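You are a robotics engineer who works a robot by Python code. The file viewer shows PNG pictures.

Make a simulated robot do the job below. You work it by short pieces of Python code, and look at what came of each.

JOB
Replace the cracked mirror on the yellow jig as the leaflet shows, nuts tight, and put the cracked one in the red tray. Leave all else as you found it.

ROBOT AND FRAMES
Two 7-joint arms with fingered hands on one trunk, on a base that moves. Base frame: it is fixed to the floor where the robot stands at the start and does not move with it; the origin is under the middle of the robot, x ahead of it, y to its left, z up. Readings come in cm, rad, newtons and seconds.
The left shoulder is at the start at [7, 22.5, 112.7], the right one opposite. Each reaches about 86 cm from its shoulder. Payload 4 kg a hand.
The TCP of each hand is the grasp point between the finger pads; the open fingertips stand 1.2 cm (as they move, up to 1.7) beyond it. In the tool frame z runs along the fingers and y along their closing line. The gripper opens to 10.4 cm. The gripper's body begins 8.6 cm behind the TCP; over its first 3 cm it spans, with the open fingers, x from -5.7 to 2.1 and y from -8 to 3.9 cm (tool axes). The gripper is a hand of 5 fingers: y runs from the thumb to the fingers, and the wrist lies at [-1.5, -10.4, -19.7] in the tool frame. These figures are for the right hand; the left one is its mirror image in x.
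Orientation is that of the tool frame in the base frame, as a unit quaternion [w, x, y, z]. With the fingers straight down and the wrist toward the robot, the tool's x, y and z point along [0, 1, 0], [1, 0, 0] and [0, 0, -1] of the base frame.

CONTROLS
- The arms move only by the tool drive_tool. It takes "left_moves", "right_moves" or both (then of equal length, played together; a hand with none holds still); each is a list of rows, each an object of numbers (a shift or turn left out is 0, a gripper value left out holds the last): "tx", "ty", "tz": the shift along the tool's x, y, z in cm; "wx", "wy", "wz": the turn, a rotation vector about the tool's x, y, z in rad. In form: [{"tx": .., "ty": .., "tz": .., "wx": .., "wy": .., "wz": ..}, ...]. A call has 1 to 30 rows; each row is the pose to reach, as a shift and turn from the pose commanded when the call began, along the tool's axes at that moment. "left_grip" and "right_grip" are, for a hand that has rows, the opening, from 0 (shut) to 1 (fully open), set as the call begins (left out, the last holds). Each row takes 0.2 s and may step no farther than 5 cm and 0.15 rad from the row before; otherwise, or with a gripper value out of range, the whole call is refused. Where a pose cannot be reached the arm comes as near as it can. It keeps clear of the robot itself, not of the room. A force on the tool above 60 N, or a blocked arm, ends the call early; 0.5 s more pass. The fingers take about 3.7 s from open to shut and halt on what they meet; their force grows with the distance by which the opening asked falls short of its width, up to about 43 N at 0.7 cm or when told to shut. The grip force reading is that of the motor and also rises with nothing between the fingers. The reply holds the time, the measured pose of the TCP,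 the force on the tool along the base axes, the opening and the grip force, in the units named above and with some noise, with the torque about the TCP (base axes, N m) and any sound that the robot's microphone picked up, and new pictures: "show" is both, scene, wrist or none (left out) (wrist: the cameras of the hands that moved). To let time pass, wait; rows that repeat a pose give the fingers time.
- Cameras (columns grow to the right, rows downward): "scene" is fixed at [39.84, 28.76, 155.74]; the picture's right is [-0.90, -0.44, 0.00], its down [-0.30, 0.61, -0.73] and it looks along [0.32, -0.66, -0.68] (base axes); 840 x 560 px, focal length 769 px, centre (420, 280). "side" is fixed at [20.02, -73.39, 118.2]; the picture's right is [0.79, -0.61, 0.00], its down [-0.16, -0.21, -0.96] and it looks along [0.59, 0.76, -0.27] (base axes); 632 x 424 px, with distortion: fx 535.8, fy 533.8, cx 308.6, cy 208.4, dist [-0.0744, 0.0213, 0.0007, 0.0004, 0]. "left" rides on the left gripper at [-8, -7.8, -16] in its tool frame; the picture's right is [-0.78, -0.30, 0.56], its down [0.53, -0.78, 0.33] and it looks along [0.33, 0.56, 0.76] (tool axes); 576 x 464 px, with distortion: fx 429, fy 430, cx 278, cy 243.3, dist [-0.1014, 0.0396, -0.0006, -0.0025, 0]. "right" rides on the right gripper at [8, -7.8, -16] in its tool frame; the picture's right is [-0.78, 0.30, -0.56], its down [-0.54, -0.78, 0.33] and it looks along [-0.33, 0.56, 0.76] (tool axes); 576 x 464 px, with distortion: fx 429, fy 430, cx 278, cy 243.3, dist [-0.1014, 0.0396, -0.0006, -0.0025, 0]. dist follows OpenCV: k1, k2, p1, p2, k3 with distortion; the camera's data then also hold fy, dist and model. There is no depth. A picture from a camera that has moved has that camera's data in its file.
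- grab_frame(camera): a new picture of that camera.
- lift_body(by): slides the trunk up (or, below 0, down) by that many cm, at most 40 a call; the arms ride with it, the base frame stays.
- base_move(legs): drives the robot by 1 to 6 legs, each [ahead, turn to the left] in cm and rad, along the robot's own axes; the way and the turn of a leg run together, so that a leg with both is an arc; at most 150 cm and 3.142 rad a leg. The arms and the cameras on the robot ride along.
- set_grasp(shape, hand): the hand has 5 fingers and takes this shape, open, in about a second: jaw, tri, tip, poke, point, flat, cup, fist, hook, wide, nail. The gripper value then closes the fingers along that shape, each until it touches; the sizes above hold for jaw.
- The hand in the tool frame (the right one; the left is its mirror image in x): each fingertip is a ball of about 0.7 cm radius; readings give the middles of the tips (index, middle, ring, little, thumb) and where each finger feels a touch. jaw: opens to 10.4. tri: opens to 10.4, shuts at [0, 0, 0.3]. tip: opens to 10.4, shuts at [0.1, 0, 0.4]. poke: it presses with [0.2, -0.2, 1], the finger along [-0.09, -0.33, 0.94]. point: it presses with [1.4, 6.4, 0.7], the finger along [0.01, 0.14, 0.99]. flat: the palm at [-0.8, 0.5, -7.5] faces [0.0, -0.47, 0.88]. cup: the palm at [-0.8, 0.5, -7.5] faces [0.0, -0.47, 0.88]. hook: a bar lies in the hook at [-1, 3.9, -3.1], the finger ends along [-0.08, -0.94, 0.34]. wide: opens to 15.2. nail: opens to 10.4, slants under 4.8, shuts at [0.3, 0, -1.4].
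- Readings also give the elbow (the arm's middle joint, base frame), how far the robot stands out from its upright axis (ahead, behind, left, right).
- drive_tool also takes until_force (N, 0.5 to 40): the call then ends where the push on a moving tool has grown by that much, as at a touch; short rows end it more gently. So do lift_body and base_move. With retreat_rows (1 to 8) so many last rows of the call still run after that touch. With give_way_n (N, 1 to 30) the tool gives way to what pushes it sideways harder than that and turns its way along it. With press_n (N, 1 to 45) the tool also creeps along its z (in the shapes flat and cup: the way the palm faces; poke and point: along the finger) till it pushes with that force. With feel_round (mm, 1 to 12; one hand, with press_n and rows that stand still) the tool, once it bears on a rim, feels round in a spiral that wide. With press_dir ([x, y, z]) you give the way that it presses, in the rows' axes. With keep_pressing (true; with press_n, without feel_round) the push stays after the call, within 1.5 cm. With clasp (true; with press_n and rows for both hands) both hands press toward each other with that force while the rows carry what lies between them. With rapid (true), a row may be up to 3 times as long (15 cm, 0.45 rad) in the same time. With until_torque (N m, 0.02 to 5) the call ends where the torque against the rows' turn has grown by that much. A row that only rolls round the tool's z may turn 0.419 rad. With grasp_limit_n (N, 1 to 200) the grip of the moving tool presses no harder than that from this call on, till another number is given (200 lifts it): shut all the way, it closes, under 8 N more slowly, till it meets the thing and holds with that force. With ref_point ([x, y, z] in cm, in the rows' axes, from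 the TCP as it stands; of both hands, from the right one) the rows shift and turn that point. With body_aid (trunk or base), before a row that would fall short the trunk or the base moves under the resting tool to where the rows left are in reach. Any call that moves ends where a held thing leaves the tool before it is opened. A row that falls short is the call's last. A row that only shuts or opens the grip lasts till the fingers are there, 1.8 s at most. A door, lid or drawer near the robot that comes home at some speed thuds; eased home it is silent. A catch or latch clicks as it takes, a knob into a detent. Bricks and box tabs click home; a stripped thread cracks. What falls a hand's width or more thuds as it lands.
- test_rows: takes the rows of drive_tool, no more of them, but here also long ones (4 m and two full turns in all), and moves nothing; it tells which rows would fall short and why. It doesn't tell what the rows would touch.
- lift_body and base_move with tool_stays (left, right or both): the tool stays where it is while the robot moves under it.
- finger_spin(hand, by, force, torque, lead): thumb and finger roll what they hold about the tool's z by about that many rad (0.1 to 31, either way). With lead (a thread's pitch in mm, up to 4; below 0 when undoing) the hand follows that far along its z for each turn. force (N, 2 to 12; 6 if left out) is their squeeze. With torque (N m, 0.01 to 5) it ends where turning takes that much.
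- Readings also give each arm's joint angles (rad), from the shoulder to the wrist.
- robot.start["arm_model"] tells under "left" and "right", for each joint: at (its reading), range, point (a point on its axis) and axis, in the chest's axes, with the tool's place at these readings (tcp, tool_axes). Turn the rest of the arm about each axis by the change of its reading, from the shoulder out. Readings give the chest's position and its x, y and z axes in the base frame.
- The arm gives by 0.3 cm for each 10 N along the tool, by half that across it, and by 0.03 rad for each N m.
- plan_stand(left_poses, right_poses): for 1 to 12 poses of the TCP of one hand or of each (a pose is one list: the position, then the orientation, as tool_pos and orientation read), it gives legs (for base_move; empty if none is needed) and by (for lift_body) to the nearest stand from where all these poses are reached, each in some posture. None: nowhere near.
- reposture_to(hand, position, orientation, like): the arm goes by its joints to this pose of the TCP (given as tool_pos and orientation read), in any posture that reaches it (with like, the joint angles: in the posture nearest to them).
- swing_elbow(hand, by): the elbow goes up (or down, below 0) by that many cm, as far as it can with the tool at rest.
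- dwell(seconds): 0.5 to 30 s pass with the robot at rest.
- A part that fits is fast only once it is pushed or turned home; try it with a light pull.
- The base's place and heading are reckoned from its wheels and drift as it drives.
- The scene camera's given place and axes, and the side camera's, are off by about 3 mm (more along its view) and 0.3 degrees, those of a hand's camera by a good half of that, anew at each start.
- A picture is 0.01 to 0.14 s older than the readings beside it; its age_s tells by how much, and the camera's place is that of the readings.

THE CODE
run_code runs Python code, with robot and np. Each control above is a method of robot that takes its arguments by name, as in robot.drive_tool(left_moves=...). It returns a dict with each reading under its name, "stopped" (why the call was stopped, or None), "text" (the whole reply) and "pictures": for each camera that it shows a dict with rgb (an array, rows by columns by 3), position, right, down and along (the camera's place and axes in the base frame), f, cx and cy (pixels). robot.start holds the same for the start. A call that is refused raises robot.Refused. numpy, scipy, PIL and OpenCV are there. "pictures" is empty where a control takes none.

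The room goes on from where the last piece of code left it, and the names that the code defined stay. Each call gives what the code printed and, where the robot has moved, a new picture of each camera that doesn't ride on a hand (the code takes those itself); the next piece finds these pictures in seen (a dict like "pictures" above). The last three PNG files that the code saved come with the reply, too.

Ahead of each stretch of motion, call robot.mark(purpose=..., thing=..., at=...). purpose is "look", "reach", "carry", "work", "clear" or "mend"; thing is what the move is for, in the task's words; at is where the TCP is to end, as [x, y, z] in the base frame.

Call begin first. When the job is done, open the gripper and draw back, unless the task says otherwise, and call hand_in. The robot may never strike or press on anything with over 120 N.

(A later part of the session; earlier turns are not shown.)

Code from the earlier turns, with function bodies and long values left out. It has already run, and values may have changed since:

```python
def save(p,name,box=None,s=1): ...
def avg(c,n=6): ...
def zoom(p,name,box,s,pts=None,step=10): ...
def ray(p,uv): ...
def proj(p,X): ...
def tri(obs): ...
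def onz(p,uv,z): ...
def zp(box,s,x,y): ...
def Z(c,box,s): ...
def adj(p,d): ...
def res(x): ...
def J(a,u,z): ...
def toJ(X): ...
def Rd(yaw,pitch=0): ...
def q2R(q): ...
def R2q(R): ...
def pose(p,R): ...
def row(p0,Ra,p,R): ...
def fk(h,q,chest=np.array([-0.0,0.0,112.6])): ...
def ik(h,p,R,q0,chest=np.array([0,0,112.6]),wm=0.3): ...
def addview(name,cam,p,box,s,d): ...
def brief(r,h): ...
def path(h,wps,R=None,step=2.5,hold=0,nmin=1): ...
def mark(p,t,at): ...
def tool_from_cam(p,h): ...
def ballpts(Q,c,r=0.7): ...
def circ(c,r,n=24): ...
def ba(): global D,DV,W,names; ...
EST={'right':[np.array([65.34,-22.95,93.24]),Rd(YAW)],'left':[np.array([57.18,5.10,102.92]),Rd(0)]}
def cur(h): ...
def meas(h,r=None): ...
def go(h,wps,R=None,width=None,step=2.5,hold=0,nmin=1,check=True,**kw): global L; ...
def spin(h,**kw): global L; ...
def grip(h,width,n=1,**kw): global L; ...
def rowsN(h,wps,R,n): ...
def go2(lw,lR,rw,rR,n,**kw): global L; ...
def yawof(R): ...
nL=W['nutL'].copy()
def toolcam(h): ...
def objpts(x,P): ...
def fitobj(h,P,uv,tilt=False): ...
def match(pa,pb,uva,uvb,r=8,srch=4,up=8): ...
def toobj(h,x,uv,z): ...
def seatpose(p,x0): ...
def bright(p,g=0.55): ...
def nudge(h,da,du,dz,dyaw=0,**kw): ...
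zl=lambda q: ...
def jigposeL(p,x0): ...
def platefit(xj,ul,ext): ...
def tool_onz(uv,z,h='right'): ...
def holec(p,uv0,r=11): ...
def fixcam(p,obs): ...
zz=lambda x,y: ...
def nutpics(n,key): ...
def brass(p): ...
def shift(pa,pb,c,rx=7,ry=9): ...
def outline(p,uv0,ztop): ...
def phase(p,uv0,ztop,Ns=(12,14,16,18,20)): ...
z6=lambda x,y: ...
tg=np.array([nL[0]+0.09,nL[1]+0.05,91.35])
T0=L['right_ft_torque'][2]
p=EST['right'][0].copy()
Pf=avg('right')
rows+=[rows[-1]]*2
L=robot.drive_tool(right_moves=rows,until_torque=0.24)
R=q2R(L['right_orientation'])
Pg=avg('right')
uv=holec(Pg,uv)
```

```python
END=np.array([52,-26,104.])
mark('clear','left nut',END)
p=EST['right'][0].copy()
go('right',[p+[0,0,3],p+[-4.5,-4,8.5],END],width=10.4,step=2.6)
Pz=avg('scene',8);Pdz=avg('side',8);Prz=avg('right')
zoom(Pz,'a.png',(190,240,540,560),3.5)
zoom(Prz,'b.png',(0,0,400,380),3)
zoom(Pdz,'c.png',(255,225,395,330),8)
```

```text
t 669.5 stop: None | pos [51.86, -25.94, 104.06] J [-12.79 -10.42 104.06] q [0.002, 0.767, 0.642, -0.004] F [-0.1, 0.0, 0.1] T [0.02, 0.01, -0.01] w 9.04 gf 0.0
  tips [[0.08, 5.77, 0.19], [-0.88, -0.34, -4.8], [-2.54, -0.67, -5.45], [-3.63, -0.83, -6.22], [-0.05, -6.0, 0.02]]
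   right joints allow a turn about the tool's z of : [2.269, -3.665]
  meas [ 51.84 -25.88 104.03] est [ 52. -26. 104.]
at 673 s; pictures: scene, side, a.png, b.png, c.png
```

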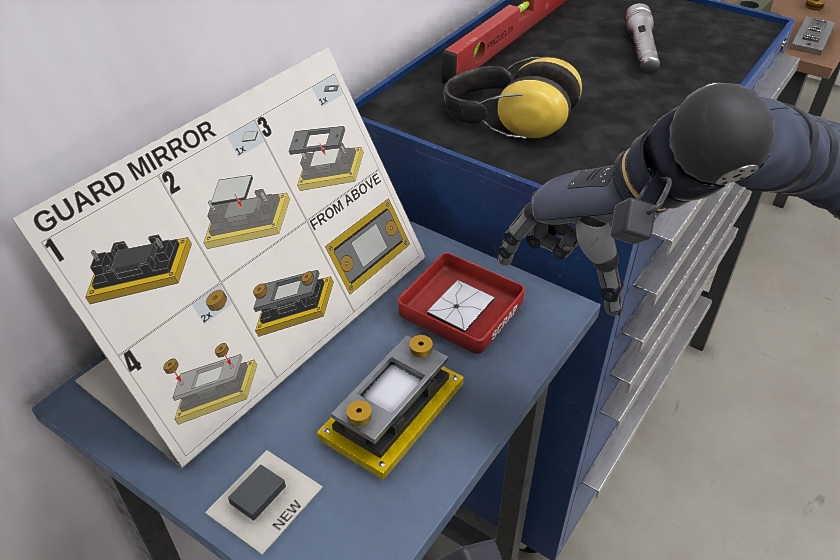

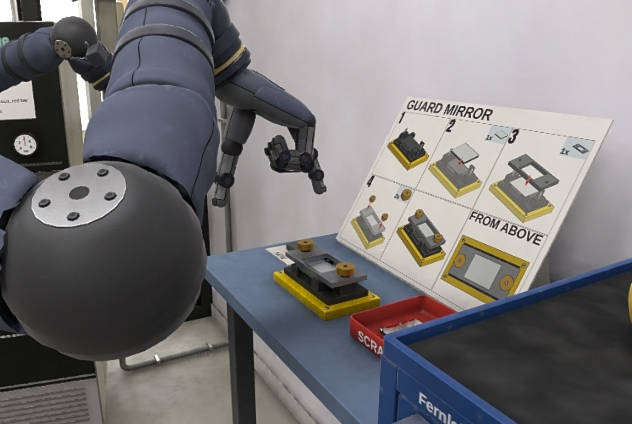

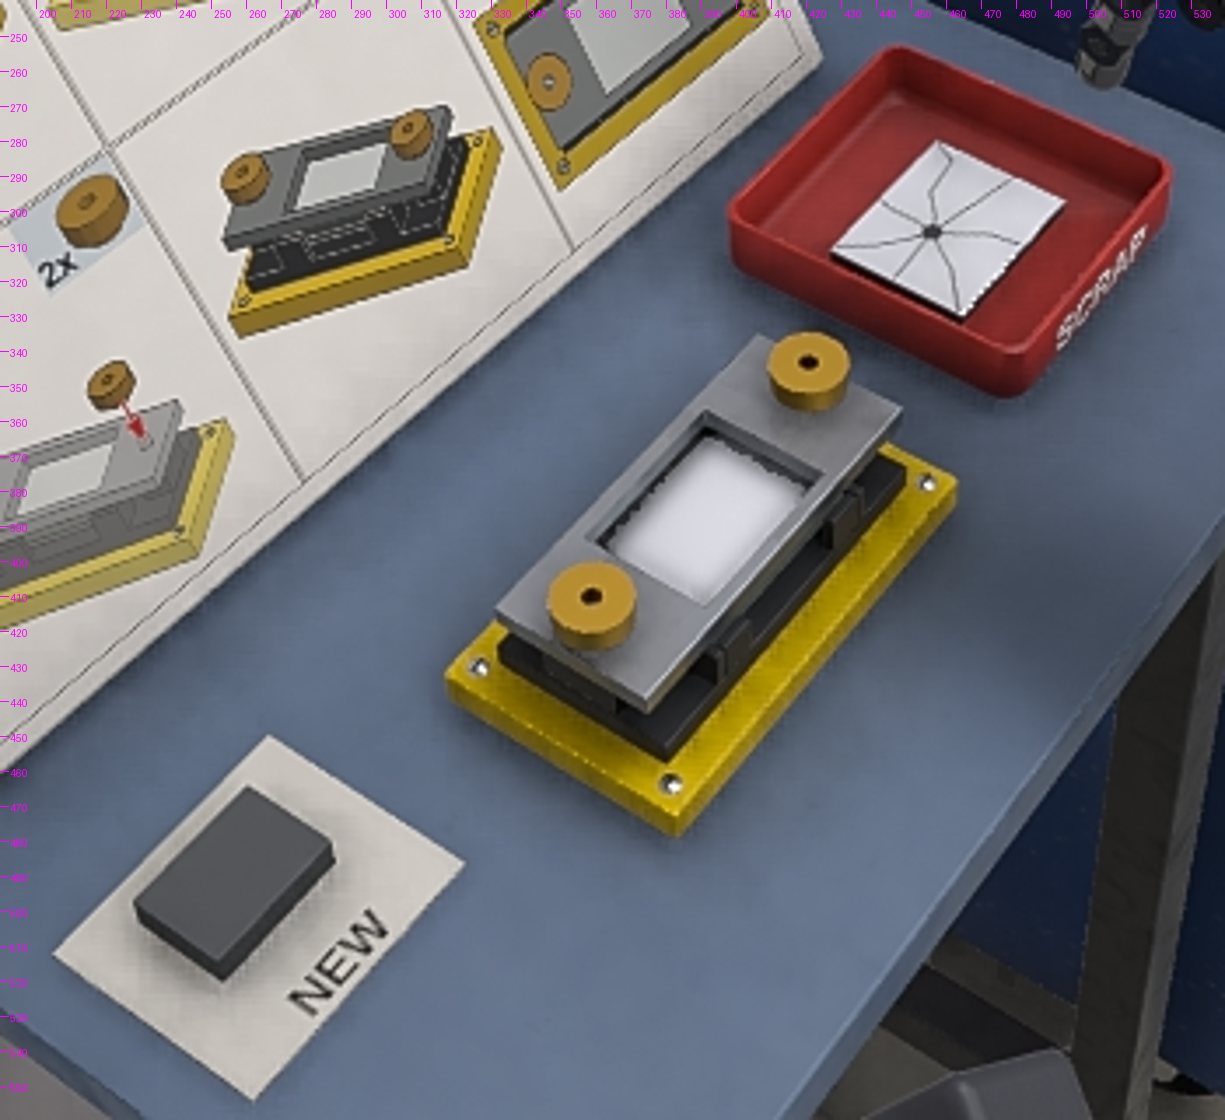

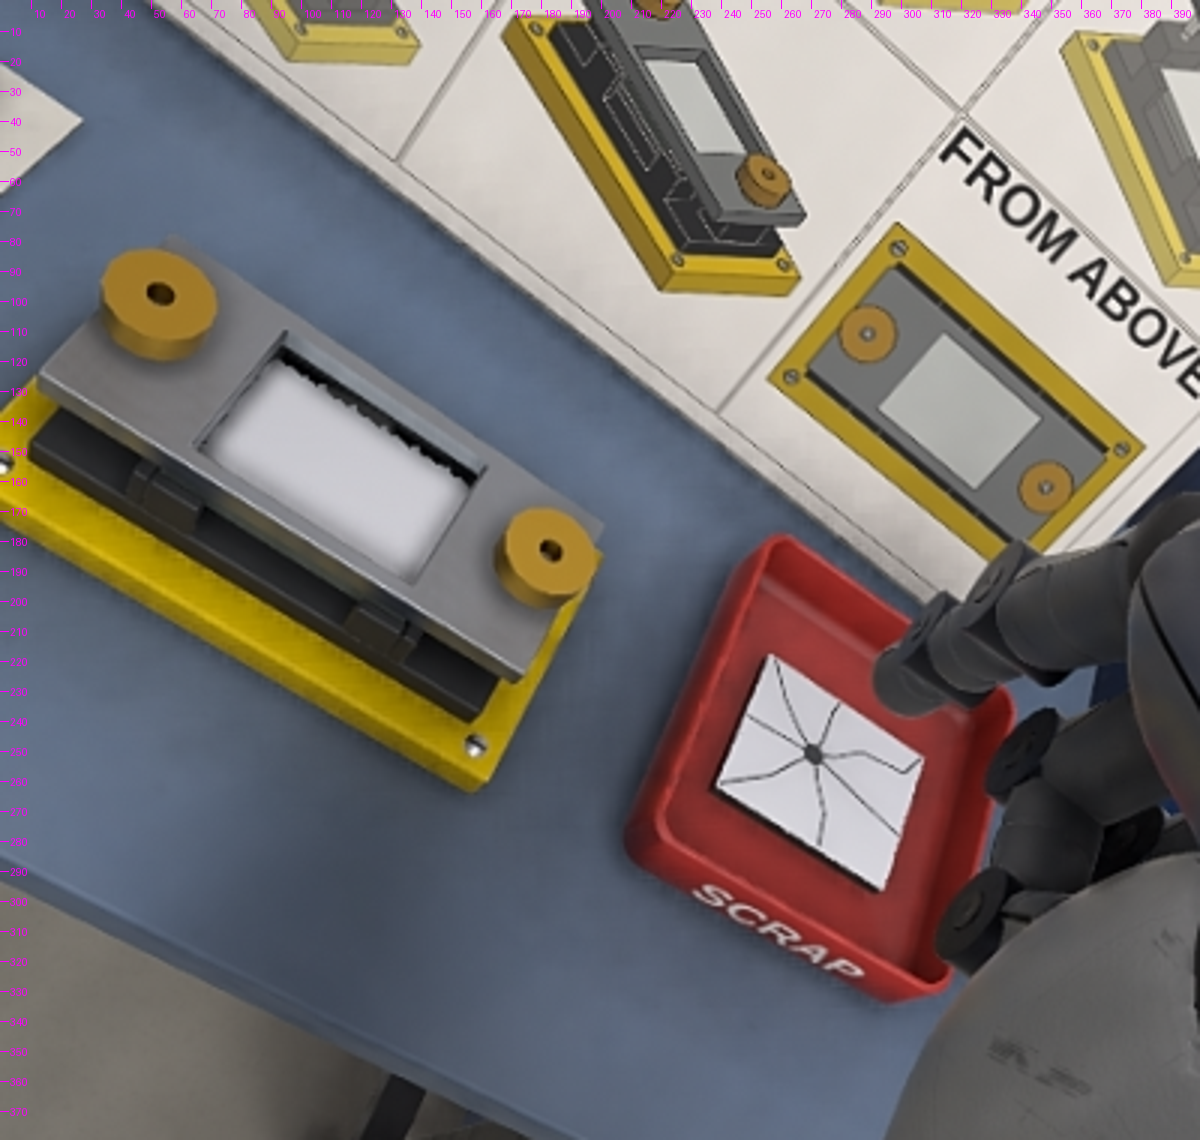

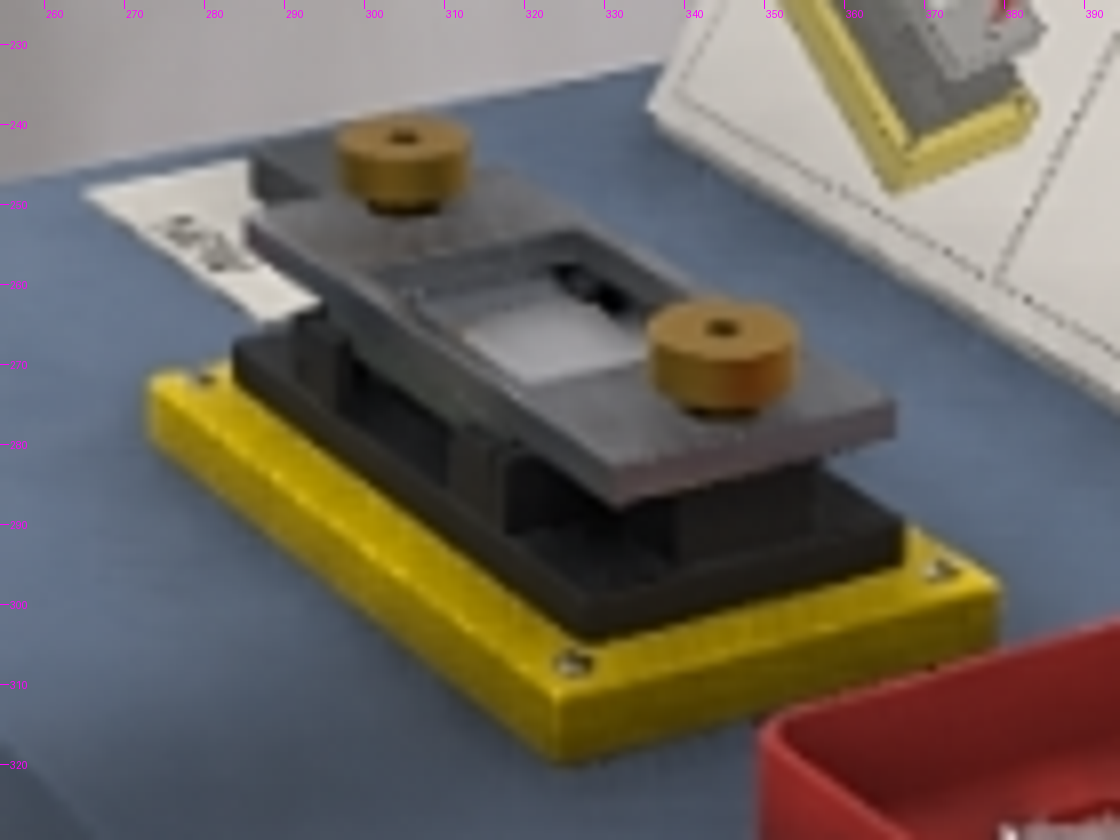

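Request:
hand_in()

```text
Handed in.
```

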